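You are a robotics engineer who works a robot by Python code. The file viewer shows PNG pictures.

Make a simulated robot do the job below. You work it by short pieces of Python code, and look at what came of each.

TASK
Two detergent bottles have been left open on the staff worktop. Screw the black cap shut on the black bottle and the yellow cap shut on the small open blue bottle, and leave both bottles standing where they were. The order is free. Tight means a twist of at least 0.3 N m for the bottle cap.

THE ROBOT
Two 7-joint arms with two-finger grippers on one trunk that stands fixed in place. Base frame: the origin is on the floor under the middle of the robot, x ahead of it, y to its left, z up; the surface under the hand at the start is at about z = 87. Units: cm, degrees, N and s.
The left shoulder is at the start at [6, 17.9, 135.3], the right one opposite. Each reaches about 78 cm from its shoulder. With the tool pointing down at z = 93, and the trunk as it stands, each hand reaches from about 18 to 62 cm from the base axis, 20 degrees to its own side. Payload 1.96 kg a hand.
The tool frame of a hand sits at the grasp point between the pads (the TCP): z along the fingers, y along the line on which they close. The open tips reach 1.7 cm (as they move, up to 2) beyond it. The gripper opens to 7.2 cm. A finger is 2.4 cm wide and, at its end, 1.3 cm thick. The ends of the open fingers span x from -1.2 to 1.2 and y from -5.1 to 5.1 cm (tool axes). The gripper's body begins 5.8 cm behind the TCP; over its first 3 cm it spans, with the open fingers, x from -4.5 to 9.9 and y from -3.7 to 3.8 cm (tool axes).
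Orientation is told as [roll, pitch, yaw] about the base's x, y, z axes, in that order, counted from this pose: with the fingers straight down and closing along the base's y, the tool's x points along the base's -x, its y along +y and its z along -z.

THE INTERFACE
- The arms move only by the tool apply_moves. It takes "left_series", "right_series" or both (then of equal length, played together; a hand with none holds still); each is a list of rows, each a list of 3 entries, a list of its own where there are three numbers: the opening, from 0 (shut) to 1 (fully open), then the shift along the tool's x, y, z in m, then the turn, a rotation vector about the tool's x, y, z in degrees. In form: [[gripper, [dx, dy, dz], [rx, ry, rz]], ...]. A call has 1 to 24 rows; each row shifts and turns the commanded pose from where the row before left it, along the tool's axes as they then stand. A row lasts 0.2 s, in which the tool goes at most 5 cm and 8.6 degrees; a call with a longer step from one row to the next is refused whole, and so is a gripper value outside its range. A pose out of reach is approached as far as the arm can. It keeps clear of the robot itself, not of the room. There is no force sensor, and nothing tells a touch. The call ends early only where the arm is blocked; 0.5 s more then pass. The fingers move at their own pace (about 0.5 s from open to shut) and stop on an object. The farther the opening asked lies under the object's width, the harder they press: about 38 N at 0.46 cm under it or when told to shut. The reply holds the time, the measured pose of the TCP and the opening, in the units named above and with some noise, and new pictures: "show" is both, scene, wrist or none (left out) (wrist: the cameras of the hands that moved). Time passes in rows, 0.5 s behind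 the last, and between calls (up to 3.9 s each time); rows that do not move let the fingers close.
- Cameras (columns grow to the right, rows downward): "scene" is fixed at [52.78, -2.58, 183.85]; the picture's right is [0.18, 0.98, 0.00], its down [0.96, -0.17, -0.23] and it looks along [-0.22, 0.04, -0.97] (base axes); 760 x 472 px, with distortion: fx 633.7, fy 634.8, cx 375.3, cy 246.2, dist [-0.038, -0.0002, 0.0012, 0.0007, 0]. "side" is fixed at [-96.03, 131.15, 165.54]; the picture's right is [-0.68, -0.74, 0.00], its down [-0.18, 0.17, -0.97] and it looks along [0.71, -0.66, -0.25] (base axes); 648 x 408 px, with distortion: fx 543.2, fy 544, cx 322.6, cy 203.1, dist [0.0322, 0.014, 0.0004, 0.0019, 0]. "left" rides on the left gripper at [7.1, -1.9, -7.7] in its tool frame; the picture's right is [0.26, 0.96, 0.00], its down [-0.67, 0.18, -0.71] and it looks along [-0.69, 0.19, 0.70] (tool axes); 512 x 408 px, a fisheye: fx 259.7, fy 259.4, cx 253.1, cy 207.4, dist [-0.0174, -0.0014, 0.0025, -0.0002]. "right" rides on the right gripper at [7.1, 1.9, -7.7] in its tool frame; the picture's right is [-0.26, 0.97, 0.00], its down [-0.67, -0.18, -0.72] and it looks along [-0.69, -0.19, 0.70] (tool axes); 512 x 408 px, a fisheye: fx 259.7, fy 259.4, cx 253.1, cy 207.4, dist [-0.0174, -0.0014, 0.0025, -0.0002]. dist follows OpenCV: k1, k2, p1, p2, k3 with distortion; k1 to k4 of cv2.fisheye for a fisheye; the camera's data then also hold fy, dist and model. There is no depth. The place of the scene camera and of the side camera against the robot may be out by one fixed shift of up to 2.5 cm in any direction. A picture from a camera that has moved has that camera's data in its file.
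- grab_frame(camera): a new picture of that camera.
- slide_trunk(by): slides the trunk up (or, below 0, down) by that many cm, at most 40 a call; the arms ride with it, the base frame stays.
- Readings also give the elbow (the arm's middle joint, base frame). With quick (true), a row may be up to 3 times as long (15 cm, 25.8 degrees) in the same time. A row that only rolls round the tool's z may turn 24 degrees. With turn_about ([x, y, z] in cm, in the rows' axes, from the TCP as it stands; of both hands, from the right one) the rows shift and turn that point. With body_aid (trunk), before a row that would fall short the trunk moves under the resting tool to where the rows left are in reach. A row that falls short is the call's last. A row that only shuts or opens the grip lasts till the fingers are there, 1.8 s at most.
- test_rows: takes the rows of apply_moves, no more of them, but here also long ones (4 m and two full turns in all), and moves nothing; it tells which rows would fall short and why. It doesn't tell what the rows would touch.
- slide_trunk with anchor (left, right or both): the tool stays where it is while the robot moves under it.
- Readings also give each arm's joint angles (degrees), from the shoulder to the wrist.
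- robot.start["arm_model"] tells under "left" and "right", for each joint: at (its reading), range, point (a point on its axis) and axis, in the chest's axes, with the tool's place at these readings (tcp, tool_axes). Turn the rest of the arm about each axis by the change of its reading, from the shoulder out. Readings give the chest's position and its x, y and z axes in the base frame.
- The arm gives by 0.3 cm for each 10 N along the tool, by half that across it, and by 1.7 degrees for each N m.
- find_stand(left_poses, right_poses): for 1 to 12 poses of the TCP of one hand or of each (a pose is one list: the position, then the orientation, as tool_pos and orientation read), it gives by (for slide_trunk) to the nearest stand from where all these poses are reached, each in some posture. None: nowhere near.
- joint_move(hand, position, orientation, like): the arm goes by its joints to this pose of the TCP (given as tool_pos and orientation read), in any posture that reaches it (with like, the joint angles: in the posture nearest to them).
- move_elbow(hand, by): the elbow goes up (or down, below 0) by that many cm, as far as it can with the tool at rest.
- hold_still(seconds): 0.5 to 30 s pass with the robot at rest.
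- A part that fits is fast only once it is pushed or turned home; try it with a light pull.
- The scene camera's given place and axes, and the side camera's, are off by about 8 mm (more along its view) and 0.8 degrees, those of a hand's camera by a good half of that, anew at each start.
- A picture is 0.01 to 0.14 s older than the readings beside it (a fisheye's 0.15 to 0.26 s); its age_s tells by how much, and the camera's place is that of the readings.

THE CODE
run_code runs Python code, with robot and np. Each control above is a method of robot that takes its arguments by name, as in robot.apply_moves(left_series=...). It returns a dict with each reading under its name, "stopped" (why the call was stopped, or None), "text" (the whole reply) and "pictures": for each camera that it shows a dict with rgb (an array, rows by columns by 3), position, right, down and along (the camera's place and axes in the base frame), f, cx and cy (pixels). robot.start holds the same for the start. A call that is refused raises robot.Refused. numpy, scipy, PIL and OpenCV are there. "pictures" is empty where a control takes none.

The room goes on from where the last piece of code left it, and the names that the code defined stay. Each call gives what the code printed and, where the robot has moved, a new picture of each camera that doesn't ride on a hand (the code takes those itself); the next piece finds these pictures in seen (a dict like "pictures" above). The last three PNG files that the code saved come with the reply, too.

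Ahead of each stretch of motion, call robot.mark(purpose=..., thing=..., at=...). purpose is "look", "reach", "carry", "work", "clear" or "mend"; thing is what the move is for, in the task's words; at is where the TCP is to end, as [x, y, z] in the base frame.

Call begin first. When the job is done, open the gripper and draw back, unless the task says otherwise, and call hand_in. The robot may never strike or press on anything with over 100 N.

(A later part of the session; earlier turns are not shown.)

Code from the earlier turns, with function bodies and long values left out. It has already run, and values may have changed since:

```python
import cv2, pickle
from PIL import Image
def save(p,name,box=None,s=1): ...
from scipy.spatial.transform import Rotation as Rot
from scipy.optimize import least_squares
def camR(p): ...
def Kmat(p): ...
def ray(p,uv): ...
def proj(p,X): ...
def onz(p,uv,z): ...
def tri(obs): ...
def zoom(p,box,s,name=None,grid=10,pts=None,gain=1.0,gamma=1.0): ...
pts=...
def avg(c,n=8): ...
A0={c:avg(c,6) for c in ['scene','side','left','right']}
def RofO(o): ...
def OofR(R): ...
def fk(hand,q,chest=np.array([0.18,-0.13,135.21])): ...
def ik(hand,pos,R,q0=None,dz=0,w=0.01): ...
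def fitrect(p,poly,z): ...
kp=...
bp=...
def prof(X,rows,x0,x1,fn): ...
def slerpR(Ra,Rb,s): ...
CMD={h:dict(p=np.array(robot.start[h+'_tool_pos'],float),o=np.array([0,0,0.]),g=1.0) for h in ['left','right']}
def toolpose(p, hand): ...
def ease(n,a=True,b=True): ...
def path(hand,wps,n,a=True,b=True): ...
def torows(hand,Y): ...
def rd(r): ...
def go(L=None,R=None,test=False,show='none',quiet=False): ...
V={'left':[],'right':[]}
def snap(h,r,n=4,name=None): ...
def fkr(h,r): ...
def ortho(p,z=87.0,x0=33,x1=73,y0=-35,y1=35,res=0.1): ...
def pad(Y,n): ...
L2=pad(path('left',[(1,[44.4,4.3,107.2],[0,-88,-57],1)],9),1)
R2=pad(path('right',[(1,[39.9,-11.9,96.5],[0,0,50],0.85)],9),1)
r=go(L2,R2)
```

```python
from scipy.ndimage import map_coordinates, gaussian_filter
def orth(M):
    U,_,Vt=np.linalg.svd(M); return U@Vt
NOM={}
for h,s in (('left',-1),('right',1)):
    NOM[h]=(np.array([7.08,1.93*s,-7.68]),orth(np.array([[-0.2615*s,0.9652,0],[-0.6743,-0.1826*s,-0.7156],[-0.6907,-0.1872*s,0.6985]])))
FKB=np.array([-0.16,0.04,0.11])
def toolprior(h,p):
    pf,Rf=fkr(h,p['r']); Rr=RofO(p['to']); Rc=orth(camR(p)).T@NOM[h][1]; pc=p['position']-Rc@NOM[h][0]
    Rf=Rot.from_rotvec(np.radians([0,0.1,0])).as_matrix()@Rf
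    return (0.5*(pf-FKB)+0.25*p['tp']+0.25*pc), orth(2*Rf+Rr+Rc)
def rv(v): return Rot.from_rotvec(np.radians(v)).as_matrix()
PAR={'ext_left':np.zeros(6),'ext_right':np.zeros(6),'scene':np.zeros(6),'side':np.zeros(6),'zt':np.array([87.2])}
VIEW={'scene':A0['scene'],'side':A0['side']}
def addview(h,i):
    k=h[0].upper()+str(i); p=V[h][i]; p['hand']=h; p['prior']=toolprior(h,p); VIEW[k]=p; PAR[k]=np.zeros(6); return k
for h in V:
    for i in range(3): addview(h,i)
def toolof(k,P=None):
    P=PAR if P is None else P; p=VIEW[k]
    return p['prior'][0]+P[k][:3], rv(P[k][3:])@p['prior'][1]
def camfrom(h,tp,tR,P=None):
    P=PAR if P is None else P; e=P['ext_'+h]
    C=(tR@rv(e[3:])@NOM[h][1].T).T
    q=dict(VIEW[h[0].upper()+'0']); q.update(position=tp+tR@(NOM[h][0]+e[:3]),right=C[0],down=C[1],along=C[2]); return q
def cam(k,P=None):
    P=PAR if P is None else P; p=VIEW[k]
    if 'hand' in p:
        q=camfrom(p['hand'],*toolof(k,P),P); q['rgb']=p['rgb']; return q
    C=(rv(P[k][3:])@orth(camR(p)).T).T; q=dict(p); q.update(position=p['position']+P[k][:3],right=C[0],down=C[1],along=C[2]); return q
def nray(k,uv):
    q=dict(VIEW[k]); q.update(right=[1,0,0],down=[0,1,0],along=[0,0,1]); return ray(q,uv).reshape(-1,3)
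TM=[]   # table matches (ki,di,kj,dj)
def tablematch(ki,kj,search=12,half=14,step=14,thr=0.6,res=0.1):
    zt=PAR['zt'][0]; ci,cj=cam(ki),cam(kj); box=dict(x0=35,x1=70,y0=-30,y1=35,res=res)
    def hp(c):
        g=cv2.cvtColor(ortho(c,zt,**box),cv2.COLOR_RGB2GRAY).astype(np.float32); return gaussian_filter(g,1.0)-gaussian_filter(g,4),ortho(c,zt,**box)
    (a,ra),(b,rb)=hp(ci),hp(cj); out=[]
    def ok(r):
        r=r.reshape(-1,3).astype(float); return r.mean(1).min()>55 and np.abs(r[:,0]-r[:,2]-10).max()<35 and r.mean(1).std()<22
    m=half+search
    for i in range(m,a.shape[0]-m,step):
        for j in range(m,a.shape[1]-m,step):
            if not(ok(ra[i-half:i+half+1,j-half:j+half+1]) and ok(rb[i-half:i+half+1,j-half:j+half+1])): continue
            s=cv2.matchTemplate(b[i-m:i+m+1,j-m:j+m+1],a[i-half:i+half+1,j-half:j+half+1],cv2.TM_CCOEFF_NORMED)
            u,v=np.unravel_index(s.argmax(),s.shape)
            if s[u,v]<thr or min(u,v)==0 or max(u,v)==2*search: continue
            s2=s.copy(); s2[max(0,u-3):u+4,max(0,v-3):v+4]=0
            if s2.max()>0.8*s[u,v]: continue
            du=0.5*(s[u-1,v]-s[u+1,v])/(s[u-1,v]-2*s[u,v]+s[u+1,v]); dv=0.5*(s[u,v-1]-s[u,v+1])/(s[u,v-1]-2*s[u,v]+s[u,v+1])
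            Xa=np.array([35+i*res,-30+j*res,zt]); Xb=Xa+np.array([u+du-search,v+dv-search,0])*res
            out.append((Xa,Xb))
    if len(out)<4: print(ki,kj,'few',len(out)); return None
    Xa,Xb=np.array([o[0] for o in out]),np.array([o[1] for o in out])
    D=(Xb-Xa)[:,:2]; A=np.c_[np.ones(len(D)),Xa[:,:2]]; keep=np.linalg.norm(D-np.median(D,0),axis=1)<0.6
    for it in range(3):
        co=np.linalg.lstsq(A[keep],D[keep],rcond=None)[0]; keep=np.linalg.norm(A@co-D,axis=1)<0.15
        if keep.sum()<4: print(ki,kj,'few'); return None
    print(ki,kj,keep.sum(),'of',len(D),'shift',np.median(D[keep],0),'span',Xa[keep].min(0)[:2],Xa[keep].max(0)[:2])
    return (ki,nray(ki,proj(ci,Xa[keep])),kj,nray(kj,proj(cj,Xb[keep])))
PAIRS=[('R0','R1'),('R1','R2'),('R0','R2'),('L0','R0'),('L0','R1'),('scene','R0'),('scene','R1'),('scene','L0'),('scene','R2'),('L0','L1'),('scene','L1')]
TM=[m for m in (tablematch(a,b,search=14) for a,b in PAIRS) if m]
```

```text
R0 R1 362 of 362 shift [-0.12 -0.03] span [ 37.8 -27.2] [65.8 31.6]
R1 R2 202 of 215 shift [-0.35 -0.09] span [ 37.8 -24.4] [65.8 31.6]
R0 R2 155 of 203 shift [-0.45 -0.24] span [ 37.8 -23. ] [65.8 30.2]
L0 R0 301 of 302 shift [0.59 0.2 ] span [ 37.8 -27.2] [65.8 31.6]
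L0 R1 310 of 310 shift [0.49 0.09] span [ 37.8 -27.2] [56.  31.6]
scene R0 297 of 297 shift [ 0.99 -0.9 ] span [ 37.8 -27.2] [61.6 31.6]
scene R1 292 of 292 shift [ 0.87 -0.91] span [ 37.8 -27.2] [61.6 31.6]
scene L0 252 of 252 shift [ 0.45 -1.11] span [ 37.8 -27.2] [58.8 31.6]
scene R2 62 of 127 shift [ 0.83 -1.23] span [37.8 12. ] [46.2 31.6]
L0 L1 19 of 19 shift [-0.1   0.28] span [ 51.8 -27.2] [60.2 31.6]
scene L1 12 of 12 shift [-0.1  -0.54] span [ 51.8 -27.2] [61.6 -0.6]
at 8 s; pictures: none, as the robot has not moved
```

```python
def redc(k,uv,rad):
    g=VIEW[k]['rgb'].astype(float); u,v=uv
    for it in range(3):
        yy,xx=np.mgrid[int(v)-rad:int(v)+rad+2,int(u)-rad:int(u)+rad+2]; xx=np.clip(xx,0,g.shape[1]-1)
        s=(g[yy,xx,0]-g[yy,xx,1])/(g[yy,xx].sum(-1)+1); s=np.clip(s-(0.5*s.max()+0.5*np.median(s[[0,-1]])),0,None)*((xx-u)**2+(yy-v)**2<=rad**2)
        u,v=(s*xx).sum()/s.sum(),(s*yy).sum()/s.sum()
    return np.array([u,v])
PO={'dotb':{'L0':redc('L0',(203.2,124.2),4),'L1':redc('L1',(309.9,38.5),6),'L2':np.array([501.8,86.0]),'R1':redc('R1',(414.7,219.3),4),'side':np.array([296.5,245.8])},
    'dotB':{'L1':redc('L1',(441.7,83.7),6),'R1':redc('R1',(461.6,240),4),'side':np.array([255.3,253.3])},
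    'btn':{'L0':redc('L0',(66.2,298.8),8),'L1':redc('L1',(200.3,223.3),8),'L2':redc('L2',(333.7,151.7),8)}}
print(PO)
for n,o in PO.items(): PAR[n]=tri([(cam(k),uv) for k,uv in o.items()])[0]
CE={}  # circle edges: CE[(name,view)] = rays
def circ(c,a): return np.c_[c[0]+c[3]*np.cos(a),c[1]+c[3]*np.sin(a),np.full(len(a),c[2])]
def findedge(q,X,Xo,search=2.5,pol=0,chan=None):
    uv=proj(q,X); n=proj(q,Xo)-uv; t=np.gradient(uv,axis=0); t/=np.linalg.norm(t,axis=1)[:,None]; nn=np.c_[t[:,1],-t[:,0]]; nn*=np.sign((nn*n).sum(1))[:,None]
    s=np.arange(-search-1,search+1.01,0.1); g=np.sqrt(q['rgb'].astype(float)+4)
    pr=0
    for o in(-1,0,1):
        P_=uv[:,None,:]+s[None,:,None]*nn[:,None,:]+o*0.7*t[:,None,:]
        pr=pr+np.stack([map_coordinates(g[...,c],[P_[...,1],P_[...,0]],order=3,mode='nearest') for c in range(3)],-1)
    d=(pr[:,10:]-pr[:,:-10])/3; sm=(s[10:]+s[:-10])/2
    d=np.linalg.norm(d,axis=-1) if pol==0 else pol*d.sum(-1)/1.73
    d[:,np.abs(sm)>search]=0; i=d.argmax(1)
    return uv+sm[i][:,None]*nn, d.max(1)*(np.abs(sm[i])<search-.05)
def getedge(name,k,arcs=((0,360),),search=2.5,pol=0,thr=0.5,off=None,rel=True):
    q=cam(k); c=PAR[name].copy()
    if off is not None: c[:2]=onz(q,off,c[2])[:2]
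    a0=np.degrees(np.arctan2(q['position'][1]-c[1],q['position'][0]-c[0])) if rel else 0
    E=[]
    for lo,hi in arcs:
        a=np.radians(np.arange(lo,hi,10.)+a0); e,st=findedge(q,circ(c,a),circ(c+[0,0,0,.1],a),search,pol); E.append(e[st>thr])
    E=np.vstack(E); CE[(name,k)]=nray(k,E); return E
FIX=set()
def resid(P,detail=False):
    cs={k:cam(k,P) for k in VIEW}; Rs={k:camR(cs[k]) for k in cs}; out={}
    out['prior']=np.concatenate([P['ext_'+h]/np.r_[[.3]*3,[.35]*3] for h in V]+[P[k]/np.r_[[1.2]*3,[.6]*3] for k in('scene','side')]+[P[k]/np.r_[[.07]*3,[.08]*3] for k in VIEW if 'hand' in VIEW[k]]+[(P['zt']-87)/.4])
    zt=P['zt'][0]
    def hit(k,d,z):
        w=d@Rs[k]; t=(z-cs[k]['position'][2])/w[:,2]; return cs[k]['position']+w*t[:,None],t,w
    for ki,di,kj,dj in TM:
        a,ta,wa=hit(ki,di,zt); b,tb,wb=hit(kj,dj,zt)
        sg=0.3*np.hypot(ta/cs[ki]['f']/np.abs(wa[:,2])**.5,tb/cs[kj]['f']/np.abs(wb[:,2])**.5)*max(1,np.sqrt(len(di)/60))
        out[('T',ki,kj)]=((a-b)[:,:2]/sg[:,None]).ravel()
    for n,o in PO.items():
        out[n]=np.concatenate([(proj(cs[k],P[n])-uv)/0.5 for k,uv in o.items()])
    for (n,k),d in CE.items():
        c=P[n]; X,t,w=hit(k,d,c[2]); e=X[:,:2]-c[:2]; rr=np.linalg.norm(e,axis=1)
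        ang=np.arctan2(e[:,1],e[:,0])
        # angular distance of the ray from the circle
        for it in range(2):
            Q=circ(c,ang)-cs[k]['position']; T=np.c_[-np.sin(ang),np.cos(ang),0*ang]*c[3]
            pq=Q-w*(Q*w).sum(1)[:,None]; pt=T-w*(T*w).sum(1)[:,None]; ang=ang-np.clip((pq*pt).sum(1)/(pt*pt).sum(1),-.3,.3)
        Q=circ(c,ang)-cs[k]['position']; T=np.c_[-np.sin(ang),np.cos(ang),0*ang]; N=np.cross(Q,T); N/=np.linalg.norm(N,axis=1)[:,None]
        out[(n,k)]=(N*w).sum(1)*cs[k]['f']/0.7
    return out if detail else np.concatenate(list(out.values()))
def solve(free=None,verbose=True):
    keys=[k for k in PAR if (free is None or k in free)]; sz=np.cumsum([0]+[len(PAR[k]) for k in keys])
    def un(x):
        P=dict(PAR); P.update({k:x[sz[i]:sz[i+1]] for i,k in enumerate(keys)}); return P
    s=least_squares(lambda x:resid(un(x)),np.concatenate([PAR[k] for k in keys]),loss='soft_l1',f_scale=1.5,max_nfev=25)
    PAR.update(un(s.x)); sd=np.sqrt(np.diag(np.linalg.pinv(s.jac.T@s.jac)))
    if verbose:
        for i,k in enumerate(keys): print(k,PAR[k],'+-',sd[sz[i]:sz[i+1]])
        print({k:round(float(np.sqrt(np.mean(v**2))),2) for k,v in resid(PAR,True).items()})
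solve()
for n,v in pts.items():
    X,e=tri([(cam(k),v[c]) for k,c in (('L0','left'),('R0','right'),('scene','scene'),('side','side'))]); print(n,X,e); PAR[n]=np.r_[X,dict(kcap=1.85,ycap=1.7,kmouth=1.5,bmouth=1.35)[n]]
```

```text
{'dotb': {'L0': array([203.68, 124.36]), 'L1': array([309.95,  38.56]), 'L2': array([501.8,  86. ]), 'R1': array([414.5 , 219.41]), 'side': array([296.5, 245.8])}, 'dotB': {'L1': array([441.58,  83.39]), 'R1': array([461.12, 240.  ]), 'side': array([255.3, 253.3])}, 'btn': {'L0': array([ 65.95, 298.42]), 'L1': array([199.86, 223.47]), 'L2': array([333.92, 151.79])}}
ext_left [ 0.04  0.26 -0.1   0.02  0.05 -0.2 ] +- [0.1  0.15 0.12 0.1  0.11 0.14]
ext_right [ 0.63  0.1  -0.43  0.41 -0.05 -0.32] +- [0.11 0.1  0.11 0.07 0.09 0.16]
scene [-0.04 -0.83 -0.71  0.04 -0.22 -0.38] +- [0.45 0.28 0.25 0.17 0.27 0.14]
side [-0.02  0.07 -0.39  0.08  0.32  0.11] +- [1.12 1.08 1.1  0.44 0.41 0.33]
zt [86.95] +- [0.13]
L0 [0.   0.04 0.02 0.02 0.01 0.02] +- [0.06 0.06 0.06 0.07 0.07 0.07]
L1 [ 0.01 -0.04 -0.01 -0.01 -0.01 -0.02] +- [0.06 0.06 0.05 0.07 0.07 0.06]
L2 [-0.    0.02 -0.02  0.    0.   -0.  ] +- [0.07 0.06 0.06 0.08 0.08 0.08]
R0 [ 0.03  0.02 -0.02 -0.   -0.1   0.07] +- [0.06 0.06 0.06 0.06 0.08 0.06]
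R1 [-0.05 -0.03  0.01  0.03 -0.04  0.06] +- [0.05 0.05 0.04 0.06 0.07 0.06]
R2 [ 0.   -0.    0.03 -0.28  0.06 -0.17] +- [0.06 0.06 0.06 0.08 0.06 0.07]
dotb [51.2   9.07 98.15] +- [0.12 0.15 0.11]
dotB [56.01 24.27 97.52] +- [0.18 0.2  0.15]
btn [ 80.05 -13.32 120.7 ] +- [0.32 0.18 0.14]
{'prior': 0.75, ('T', 'R0', 'R1'): 0.07, ('T', 'R1', 'R2'): 0.11, ('T', 'R0', 'R2'): 0.13, ('T', 'L0', 'R0'): 0.1, ('T', 'L0', 'R1'): 0.07, ('T', 'scene', 'R0'): 0.11, ('T', 'scene', 'R1'): 0.11, ('T', 'scene', 'L0'): 0.06, ('T', 'scene', 'R2'): 0.24, ('T', 'L0', 'L1'): 0.16, ('T', 'scene', 'L1'): 0.18, 'dotb': 0.16, 'dotB': 0.14, 'btn': 0.07}
kcap [ 40.03 -12.07  90.15] [array([0.1, 0.2]), array([-0.1, -0.1]), array([-0.1, -0.2]), array([-0., -0.])]
ycap [39.98  1.89 90.15] [array([-0.4,  0.3]), array([0.4, 0.1]), array([-0.1, -0.3]), array([0.1, 0.2])]
kmouth [ 49.05  -2.49 110.14] [array([ 0.1, -0.2]), array([-0.2, -0.1]), array([-0.3, -0.2]), array([-0.2, -0.1])]
bmouth [ 53.74   8.31 108.08] [array([-0.4, -0.2]), array([-0.1,  0. ]), array([ 0.3, -0.3]), array([-0.2, -0. ])]
at 8 s; pictures: none, as the robot has not moved
```

```python
PAR['kbot']=np.r_[PAR['kcap'][:2],86.95,1.85]; PAR['ybot']=np.r_[PAR['ycap'][:2],86.95,1.7]
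E={}
E['R2']=np.vstack([getedge('kcap','R2',((95,265),),pol=1),getedge('kbot','R2',((-65,66),),pol=1)])
E['R1']=np.vstack([getedge('kcap','R1',((95,265),),pol=1),getedge('kbot','R1',((-55,56),),pol=1),getedge('ycap','R1',((95,265),)),getedge('ybot','R1',((-65,66),))])
E['L0']=np.vstack([getedge('kcap','L0',((95,265),),pol=1),getedge('kbot','L0',((-65,66),),pol=1),getedge('ycap','L0',((95,265),)),getedge('kmouth','L0',((100,260),),pol=1,search=1.5),getedge('bmouth','L0',((100,260),),search=1.5)])
E['R0']=np.vstack([getedge('kcap','R0',((95,265),),pol=1),getedge('ycap','R0',((95,265),)),getedge('ybot','R0',((-65,66),))])
solve()
def show(k,box,s,name,names,extra=None,gamma=0.6):
    q=cam(k); a=np.radians(np.arange(0,360,6.)); P_=[proj(q,circ(PAR[n] if isinstance(n,str) else n,a)) for n in names]
    if extra is not None: P_.append(extra)
    return zoom(q,box,s,name,pts=np.vstack(P_),gamma=gamma)
show('R2',(200,70,310,170),8,'a.png',['kcap','kbot'])
show('L1',(125,50,365,150),5,'b.png',['kmouth','bmouth'])
show('L2',(190,50,512,250),4,'c.png',['kmouth','bmouth']);
```

```text
ext_left [ 0.04  0.26 -0.1   0.02  0.05 -0.2 ] +- [0.1  0.15 0.12 0.1  0.11 0.14]
ext_right [ 0.63  0.1  -0.43  0.41 -0.05 -0.32] +- [0.11 0.1  0.11 0.07 0.09 0.16]
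scene [-0.04 -0.83 -0.71  0.04 -0.22 -0.38] +- [0.45 0.28 0.25 0.17 0.27 0.14]
side [-0.02  0.07 -0.39  0.08  0.32  0.11] +- [1.12 1.08 1.1  0.44 0.41 0.33]
zt [86.95] +- [0.13]
L0 [0.   0.04 0.02 0.02 0.01 0.02] +- [0.06 0.06 0.06 0.07 0.07 0.07]
L1 [ 0.01 -0.04 -0.01 -0.01 -0.01 -0.02] +- [0.06 0.06 0.05 0.07 0.07 0.06]
L2 [-0.    0.02 -0.02  0.    0.   -0.  ] +- [0.07 0.06 0.06 0.08 0.08 0.08]
R0 [ 0.03  0.02 -0.02  0.   -0.1   0.07] +- [0.06 0.06 0.06 0.06 0.08 0.06]
R1 [-0.05 -0.03  0.01  0.03 -0.04  0.06] +- [0.05 0.05 0.04 0.06 0.07 0.06]
R2 [ 0.   -0.    0.03 -0.28  0.07 -0.17] +- [0.06 0.06 0.06 0.08 0.06 0.07]
dotb [51.2   9.07 98.15] +- [0.12 0.15 0.11]
dotB [56.01 24.27 97.52] +- [0.18 0.2  0.15]
btn [ 80.06 -13.32 120.7 ] +- [0.32 0.18 0.14]
kcap [ 40.   -12.05  90.23   1.86] +- [0.09 0.11 0.14 0.03]
ycap [39.99  1.91 90.05  1.7 ] +- [0.09 0.13 0.18 0.05]
kmouth [ 45.12   0.58 115.63   1.1 ] +- [0.11 0.11 0.07 0.06]
bmouth [ 51.82   8.61 110.29   1.1 ] +- [0.22 0.2  0.16 0.3 ]
kbot [ 40.01 -12.04  87.03   1.93] +- [0.1  0.11 0.18 0.04]
ybot [40.18  2.04 86.88  1.97] +- [0.2  0.37 0.71 0.11]
{'prior': 0.76, ('T', 'R0', 'R1'): 0.07, ('T', 'R1', 'R2'): 0.11, ('T', 'R0', 'R2'): 0.13, ('T', 'L0', 'R0'): 0.1, ('T', 'L0', 'R1'): 0.07, ('T', 'scene', 'R0'): 0.11, ('T', 'scene', 'R1'): 0.11, ('T', 'scene', 'L0'): 0.06, ('T', 'scene', 'R2'): 0.24, ('T', 'L0', 'L1'): 0.17, ('T', 'scene', 'L1'): 0.18, 'dotb': 0.16, 'dotB': 0.14, 'btn': 0.06, ('kcap', 'R2'): 0.3, ('kbot', 'R2'): 0.09, ('kcap', 'R1'): 0.17, ('kbot', 'R1'): 0.18, ('ycap', 'R1'): 0.17, ('ybot', 'R1'): 0.55, ('kcap', 'L0'): 0.52, ('kbot', 'L0'): 0.17, ('ycap', 'L0'): 0.11, ('kmouth', 'L0'): 0.29, ('bmouth', 'L0'): 0.15, ('kcap', 'R0'): 0.24, ('ycap', 'R0'): 0.13, ('ybot', 'R0'): 0.25}
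at 8 s; pictures: a.png, b.png, c.png
```

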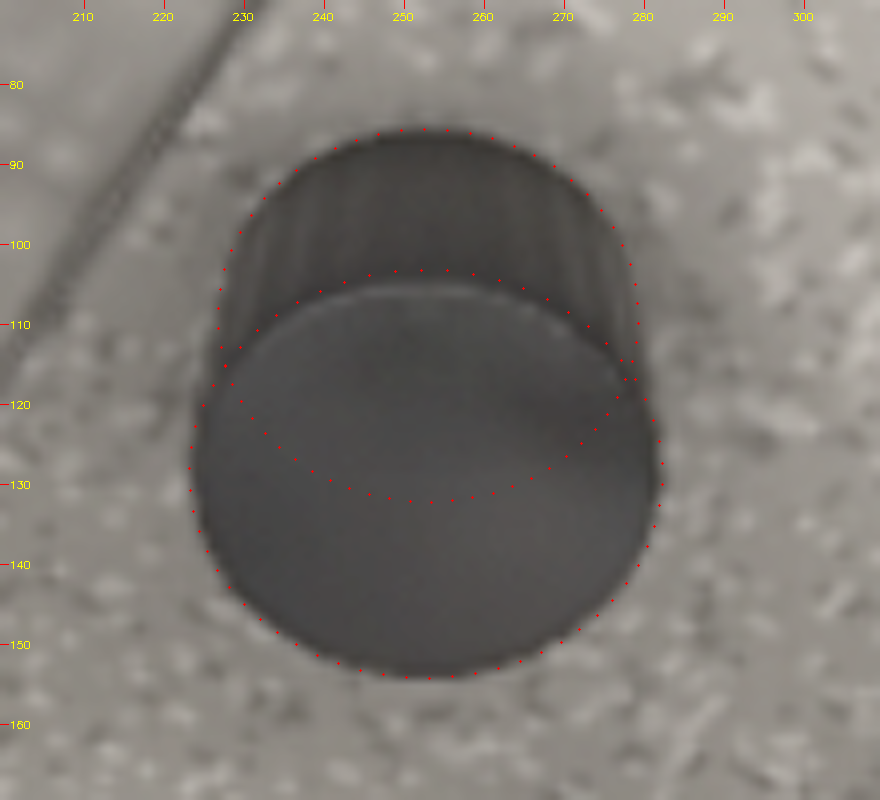

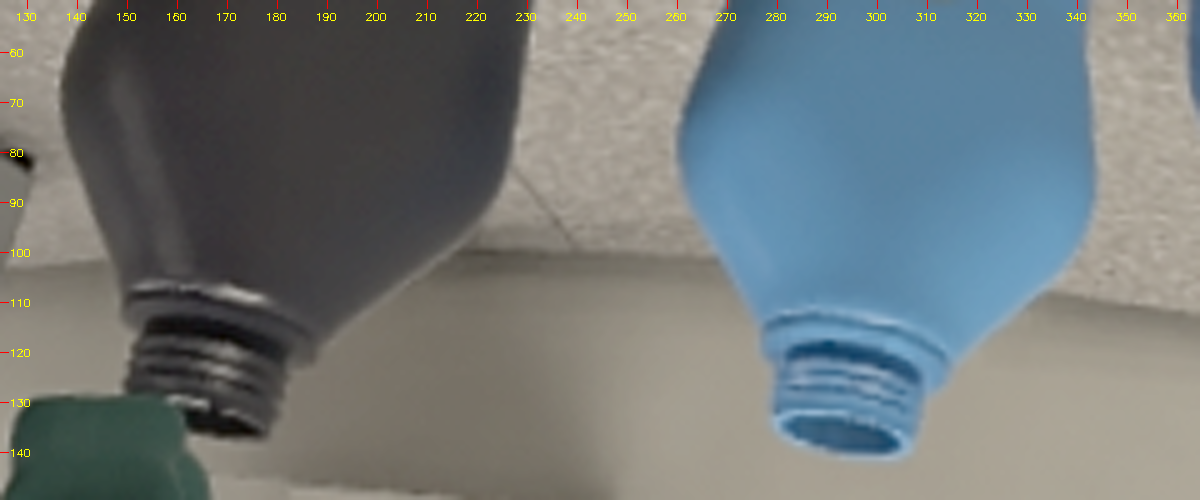

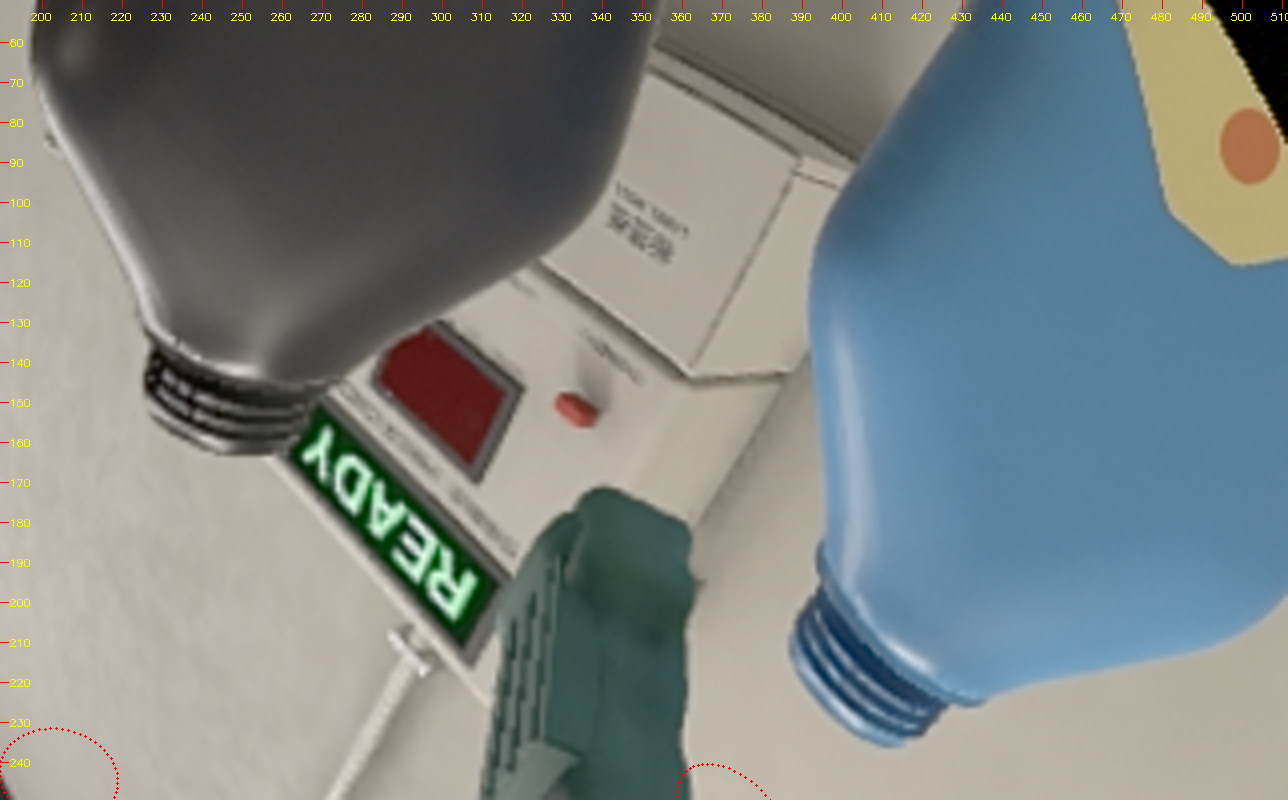

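```python
PAR['kmouth']=np.array([49.05,-2.49,110.14,1.5]); PAR['bmouth']=np.array([53.74,8.31,108.08,1.35])
getedge('kmouth','R0',((100,260),),pol=1,search=1.5);getedge('bmouth','R0',((110,250),),search=1.2)
getedge('kmouth','scene',search=1.2,pol=-1);getedge('bmouth','scene',search=1.2,pol=-1)
getedge('bmouth','L1',((110,250),),search=1.5); getedge('bmouth','R1',((110,250),),search=1.5)
getedge('kmouth','L1',((110,190),),search=1.5,pol=1)
getedge('kmouth','L2',((-50,40),),search=2,pol=1);getedge('bmouth','L2',((-60,61),),search=2)
solve(free=['kmouth','bmouth'])
show('L1',(125,50,365,150),5,'b.png',['kmouth','bmouth'])
show('L2',(190,50,512,250),4,'c.png',['kmouth','bmouth']);
Image.fromarray(np.vstack([zoom(V['left'][2],(110,245,370,325),5,gamma=.6),zoom(V['right'][2],(140,245,400,325),5,gamma=.6)])).save('a.png')
```

```text
kmouth [ 49.07  -2.53 110.2    1.46] +- [0.02 0.02 0.03 0.02]
bmouth [ 53.73   8.31 108.03   1.32] +- [0.02 0.02 0.02 0.01]
{'prior': 0.76, ('T', 'R0', 'R1'): 0.07, ('T', 'R1', 'R2'): 0.11, ('T', 'R0', 'R2'): 0.13, ('T', 'L0', 'R0'): 0.1, ('T', 'L0', 'R1'): 0.07, ('T', 'scene', 'R0'): 0.11, ('T', 'scene', 'R1'): 0.11, ('T', 'scene', 'L0'): 0.06, ('T', 'scene', 'R2'): 0.24, ('T', 'L0', 'L1'): 0.17, ('T', 'scene', 'L1'): 0.18, 'dotb': 0.16, 'dotB': 0.14, 'btn': 0.06, ('kcap', 'R2'): 0.3, ('kbot', 'R2'): 0.09, ('kcap', 'R1'): 0.17, ('kbot', 'R1'): 0.18, ('ycap', 'R1'): 0.17, ('ybot', 'R1'): 0.55, ('kcap', 'L0'): 0.52, ('kbot', 'L0'): 0.17, ('ycap', 'L0'): 0.11, ('kmouth', 'L0'): 0.75, ('bmouth', 'L0'): 1.02, ('kcap', 'R0'): 0.24, ('ycap', 'R0'): 0.13, ('ybot', 'R0'): 0.25, ('kmouth', 'R0'): 0.64, ('bmouth', 'R0'): 0.47, ('kmouth', 'scene'): 0.62, ('bmouth', 'scene'): 0.57, ('bmouth', 'L1'): 0.5, ('bmouth', 'R1'): 0.36, ('kmouth', 'L1'): 0.74, ('kmouth',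 'L2'): 0.97, ('bmouth', 'L2'): 1.58}
at 8 s; pictures: b.png, c.png, a.png
```

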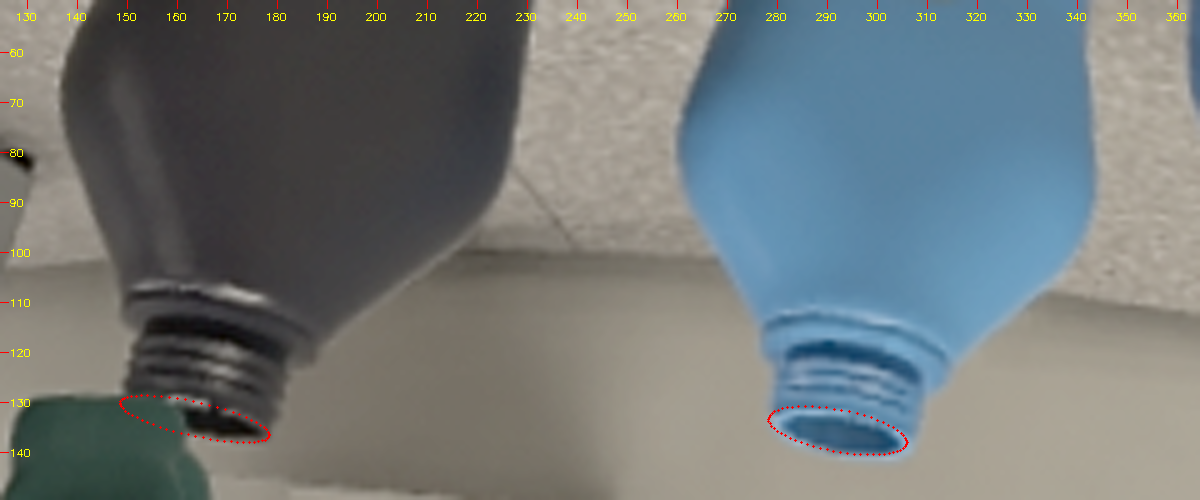

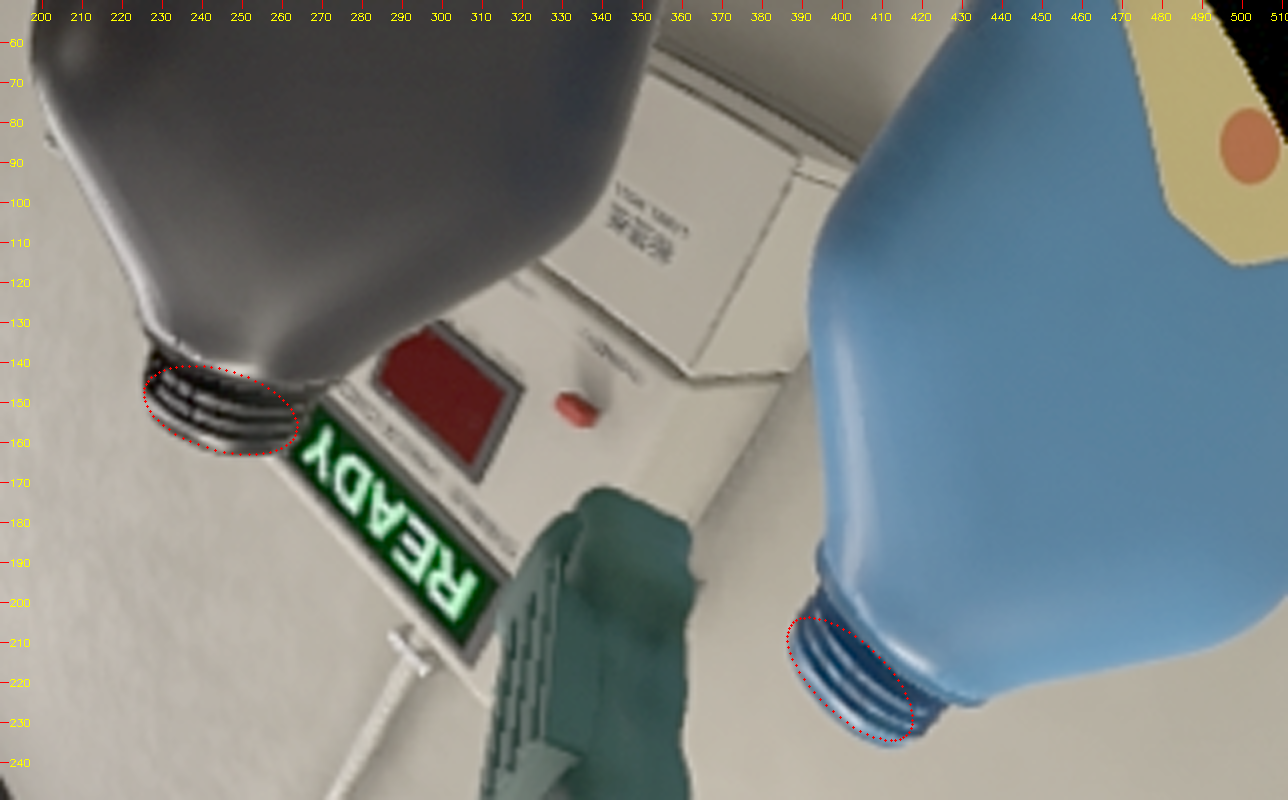

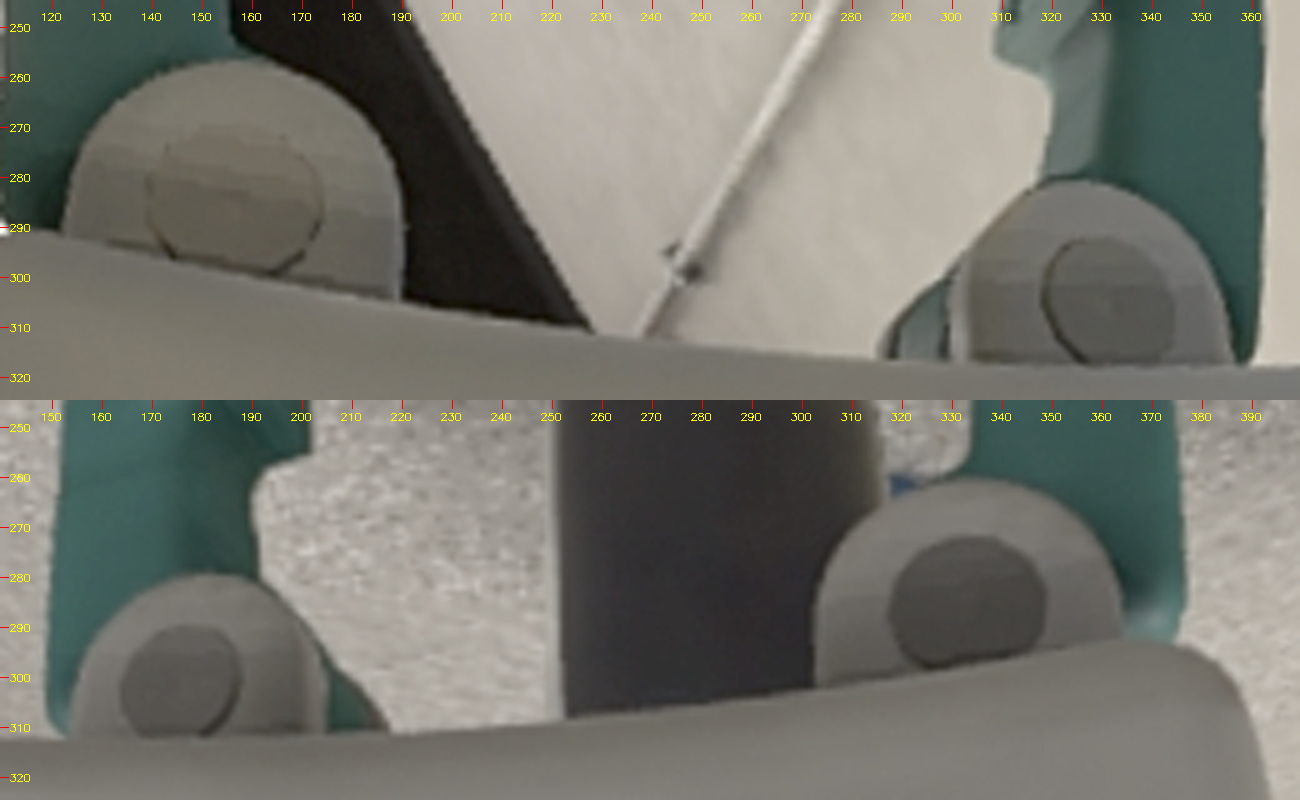

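```python
PIV={'left':[(156.6,284.2),(331.3,305.0)],'right':[(175.4,300.9),(333.2,285.2)]}
def toolcam(h,P=None): return camfrom(h,np.zeros(3),np.eye(3),P)
for h in PIV:
    q=toolcam(h); d=ray(q,PIV[h]); t=(1.3-q['position'][0])/d[:,0]; print(h,q['position']+d*t[:,None])
PAR['piv']=np.array([1.3,2.45,-5.3])
_res0=resid
def resid(P,detail=False):
    out=_res0(P,True); a,b,c=P['piv']
    out['pivs']=np.concatenate([(proj(toolcam(h,P),[[a,-b,c],[a,b,c]])-PIV[h]).ravel()/0.5 for h in PIV])
    tp,tR=toolof('L2',P); out['pivscene']=(proj(cam('scene',P),tp+np.array([[-a,-b,c],[-a,b,c]])@tR.T)-[(437.8,262.4),(467.1,292.2)]).ravel()/0.6
    return out if detail else np.concatenate(list(out.values()))
for k in [k for k in CE if 'mouth' in k[0]]: del CE[k]
del CE[('ybot','R1')],CE[('ybot','R0')]
PAR.pop('ybot'); PAR.pop('kmouth'); PAR.pop('bmouth')
PO['km']={k:np.array(pts['kmouth'][c]) for k,c in (('L0','left'),('R0','right'),('scene','scene'),('side','side'))}; PAR['km']=np.array([49.06,-2.5,110.17])
PO['bm']={k:np.array(pts['bmouth'][c]) for k,c in (('L0','left'),('R0','right'),('scene','scene'),('side','side'))}; PAR['bm']=np.array([53.74,8.31,108.07])
PO['bm']['L1']=np.array([292.6,136.0]); PO['bm']['R1']=np.array([425.2,298.0])
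solve()
```

```text
left [[ 1.3  -2.48 -5.09]
 [ 1.3   2.18 -5.09]]
right [[ 1.3  -2.15 -5.07]
 [ 1.3   2.52 -5.09]]
ext_left [-0.02  0.29 -0.12  0.03  0.04 -0.16] +- [0.08 0.03 0.08 0.08 0.09 0.12]
ext_right [ 0.6   0.08 -0.48  0.43 -0.05 -0.27] +- [0.08 0.03 0.08 0.06 0.08 0.12]
scene [ 0.07 -0.71 -0.6  -0.04 -0.2  -0.43] +- [0.22 0.18 0.18 0.11 0.15 0.11]
side [ 0.03  0.07 -0.38 -0.02  0.39  0.18] +- [1.07 1.03 1.09 0.34 0.37 0.3 ]
zt [86.97] +- [0.11]
L0 [0.01 0.04 0.05 0.01 0.01 0.  ] +- [0.06 0.06 0.06 0.07 0.07 0.06]
L1 [ 0.02 -0.04 -0.02 -0.02 -0.01 -0.02] +- [0.06 0.05 0.05 0.07 0.07 0.06]
L2 [-0.03 -0.01 -0.04  0.01  0.01  0.01] +- [0.06 0.05 0.06 0.08 0.08 0.08]
R0 [ 0.04  0.04 -0.01  0.01 -0.1   0.06] +- [0.05 0.05 0.05 0.06 0.08 0.06]
R1 [-0.04 -0.01  0.01  0.03 -0.04  0.05] +- [0.04 0.04 0.04 0.06 0.07 0.06]
R2 [ 0.01 -0.01  0.02 -0.28  0.07 -0.17] +- [0.05 0.05 0.05 0.08 0.06 0.06]
dotb [51.28  9.07 98.18] +- [0.09 0.06 0.09]
dotB [56.13 24.29 97.54] +- [0.15 0.12 0.13]
btn [ 80.05 -13.33 120.77] +- [0.26 0.16 0.12]
kcap [ 40.06 -12.05  90.24   1.87] +- [0.07 0.05 0.12 0.03]
ycap [40.06  1.92 90.06  1.7 ] +- [0.07 0.06 0.17 0.05]
kbot [ 40.07 -12.05  87.04   1.93] +- [0.07 0.06 0.17 0.04]
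piv [ 0.76  2.52 -4.89] +- [0.12 0.03 0.08]
km [ 49.14  -2.47 110.2 ] +- [0.07 0.06 0.11]
bm [ 53.87   8.34 108.07] +- [0.07 0.06 0.09]
{'prior': 0.77, ('T', 'R0', 'R1'): 0.07, ('T', 'R1', 'R2'): 0.11, ('T', 'R0', 'R2'): 0.13, ('T', 'L0', 'R0'): 0.1, ('T', 'L0', 'R1'): 0.07, ('T', 'scene', 'R0'): 0.11, ('T', 'scene', 'R1'): 0.11, ('T', 'scene', 'L0'): 0.07, ('T', 'scene', 'R2'): 0.24, ('T', 'L0', 'L1'): 0.19, ('T', 'scene', 'L1'): 0.17, 'dotb': 0.2, 'dotB': 0.12, 'btn': 0.09, 'km': 0.3, 'bm': 0.27, ('kcap', 'R2'): 0.29, ('kbot', 'R2'): 0.09, ('kcap', 'R1'): 0.17, ('kbot', 'R1'): 0.18, ('ycap', 'R1'): 0.17, ('kcap', 'L0'): 0.52, ('kbot', 'L0'): 0.17, ('ycap', 'L0'): 0.11, ('kcap', 'R0'): 0.24, ('ycap', 'R0'): 0.13, 'pivs': 0.28, 'pivscene': 0.41}
at 8 s; pictures: none, as the robot has not moved
```

```python
def onplane(q,uv,X0,hd):
    n=np.array([np.cos(np.radians(hd)),np.sin(np.radians(hd)),0]); l=np.array([-n[1],n[0],0]); d=ray(q,uv).reshape(-1,3)
    X=q['position']+d*(((X0-q['position'])@n)/(d@n))[:,None]; return np.c_[(X-X0)@l,X[:,2]]
def profile_img(k,X0,hd,name,z0=98,z1=114):
    q=cam(k); l=np.array([-np.sin(np.radians(hd)),np.cos(np.radians(hd)),0]); res=0.02
    zs=np.arange(z1,z0,-res); ls=np.arange(6,-6,-res); Z,L=np.meshgrid(zs,ls,indexing='ij')
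    X=np.r_[X0[:2],0]+L.reshape(-1,1)*l+Z.reshape(-1,1)*np.array([0,0,1.]); uv=proj(q,X).astype(np.float32)
    im=cv2.remap(q['rgb'],uv[:,0].reshape(Z.shape),uv[:,1].reshape(Z.shape),cv2.INTER_CUBIC); im=((im/255.)**.6*255).astype(np.uint8)
    for z in range(int(z0)+1,int(z1)):
        y=int((z1-z)/res); cv2.putText(im,str(z),(2,y+4),0,.45,(255,255,0),1)
        for x in range(-5,6): cv2.circle(im,(int((6-x)/res),y),1+(x==0),(255,0,0),-1)
    return im
Image.fromarray(np.hstack([profile_img('L1',PAR['km'],-57,None),profile_img('L2',PAR['km'],-57,None),profile_img('L1',PAR['bm'],-13,None)])).save('a.png')
for k,uvs,z in (('L0',[(156.5,66.5),(169.5,94.5)],89.8),):
    pass
q=cam('scene'); fitrect(q,kp,104); fitrect(q,bp,102.3)
tp,tR=toolof('R2'); print(tp,OofR(tR),CMD['right']); tp,tR=toolof('L2'); print(tp,tR,CMD['left'])
```

```text
((49.12733840942383, -2.473316192626953), (9.171004295349121, 5.36548376083374), 35.09740447998047)
((53.894161224365234, 8.442575454711914), (8.39189624786377, 5.022050380706787), 76.48542022705078)
[ 39.95 -11.94  96.62] [ 0.06  0.12 49.9 ] {'p': array([ 39.9, -11.9,  96.5]), 'o': array([ 0.,  0., 50.]), 'g': 0.85}
[ 44.01   4.24 107.25] [[-0.02  0.84  0.54]
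 [ 0.03  0.54 -0.84]
 [-1.   -0.   -0.03]] {'p': array([ 44.4,   4.3, 107.2]), 'o': array([  0., -88., -57.]), 'g': 1.0}
at 8 s; pictures: a.png
```

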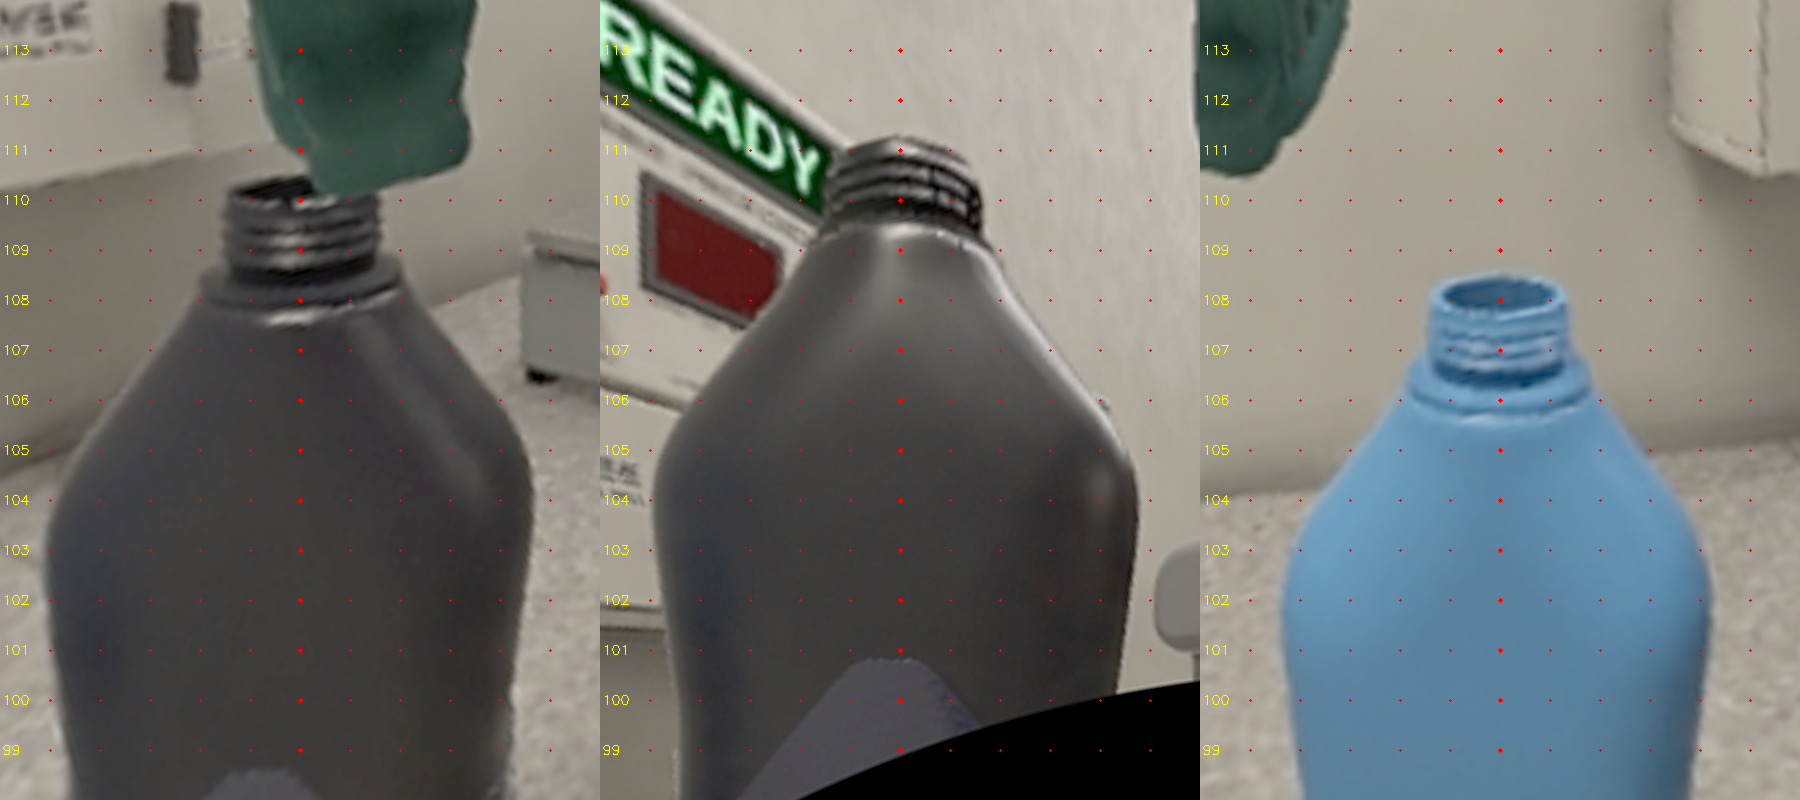

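```python
L3=pad(path('left',[(1,[49.5,-2.41,107.75],[0,-88,-56],1)],6),1)
R3=pad(path('right',[(1,[40.01,-12.01,90.2],[0,0,50],0.75)],6),1)
robot.mark(purpose='reach',thing='black cap (right hand) and black bottle (left hand)',at=[40.05,-12.05,90.3])
r=go(L3,R3)
def sv(h,r,name=None,n=4):
    p=snap(h,r,n,name); p['r']=r; k=addview(h,len(V[h])-1); tp,tR=toolof(k); print(k,'tool',tp,OofR(tR) if h=='right' else tR[:,2]); return k
kl=sv('left',r); kr=sv('right',r)
show(kr,(150,110,370,290),5,'r.png',['kcap','kbot'])
show(kl,(120,120,380,330),4,'l.png',[np.r_[PAR['km'],1.46],np.r_[PAR['km'][:2],108.3,2.0]]);
```

```text
time: 10.3
left_tool_pos: [49.07, -2.24, 107.81]
left_orientation: [-3.6, -88.1, -52.5]
left_grip_width: 7.19
left_joint angles: [-1.6, 92.2, 6.1, 83.6, -55.0, -80.8, -0.1]
left_elbow: [32.79, 16.5, 139.32]
right_tool_pos: [39.91, -11.95, 90.3]
right_orientation: [-0.2, 0.0, 50.1]
right_grip_width: 5.41
right_joint angles: [-7.3, 91.0, 2.6, 81.9, -21.5, 7.4, -21.6]
right_elbow: [33.01, -14.55, 139.9]
left joints allow a turn about the tool's z of: [200.0, -180.0]
right joints allow a turn about the tool's z of: [270.0, -190.0]
trunk travel left (down, up): [-98.6, 0.4]
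chest position: [0.37, 0.03, 143.8]
chest axes: [[1.0, 0.0, -0.0024], [0.0, 1.0, 0.0001], [0.0024, -0.0001, 1.0]]
left cmd [ 49.5   -2.41 107.75] [  0. -88. -56.] 1.0
right cmd [ 40.01 -12.01  90.2 ] [ 0.  0. 50.] 0.75
left 3 cam in tool [ 7.19 -1.9  -7.5 ]
L3 tool [ 49.19  -2.3  107.78] [ 0.56 -0.83 -0.03]
right 3 cam in tool [ 7.09  1.85 -7.76]
R3 tool [ 40.02 -11.99  90.34] [-0.12  0.03 50.14]
at 10 s; pictures: scene, side, r.png, l.png
```

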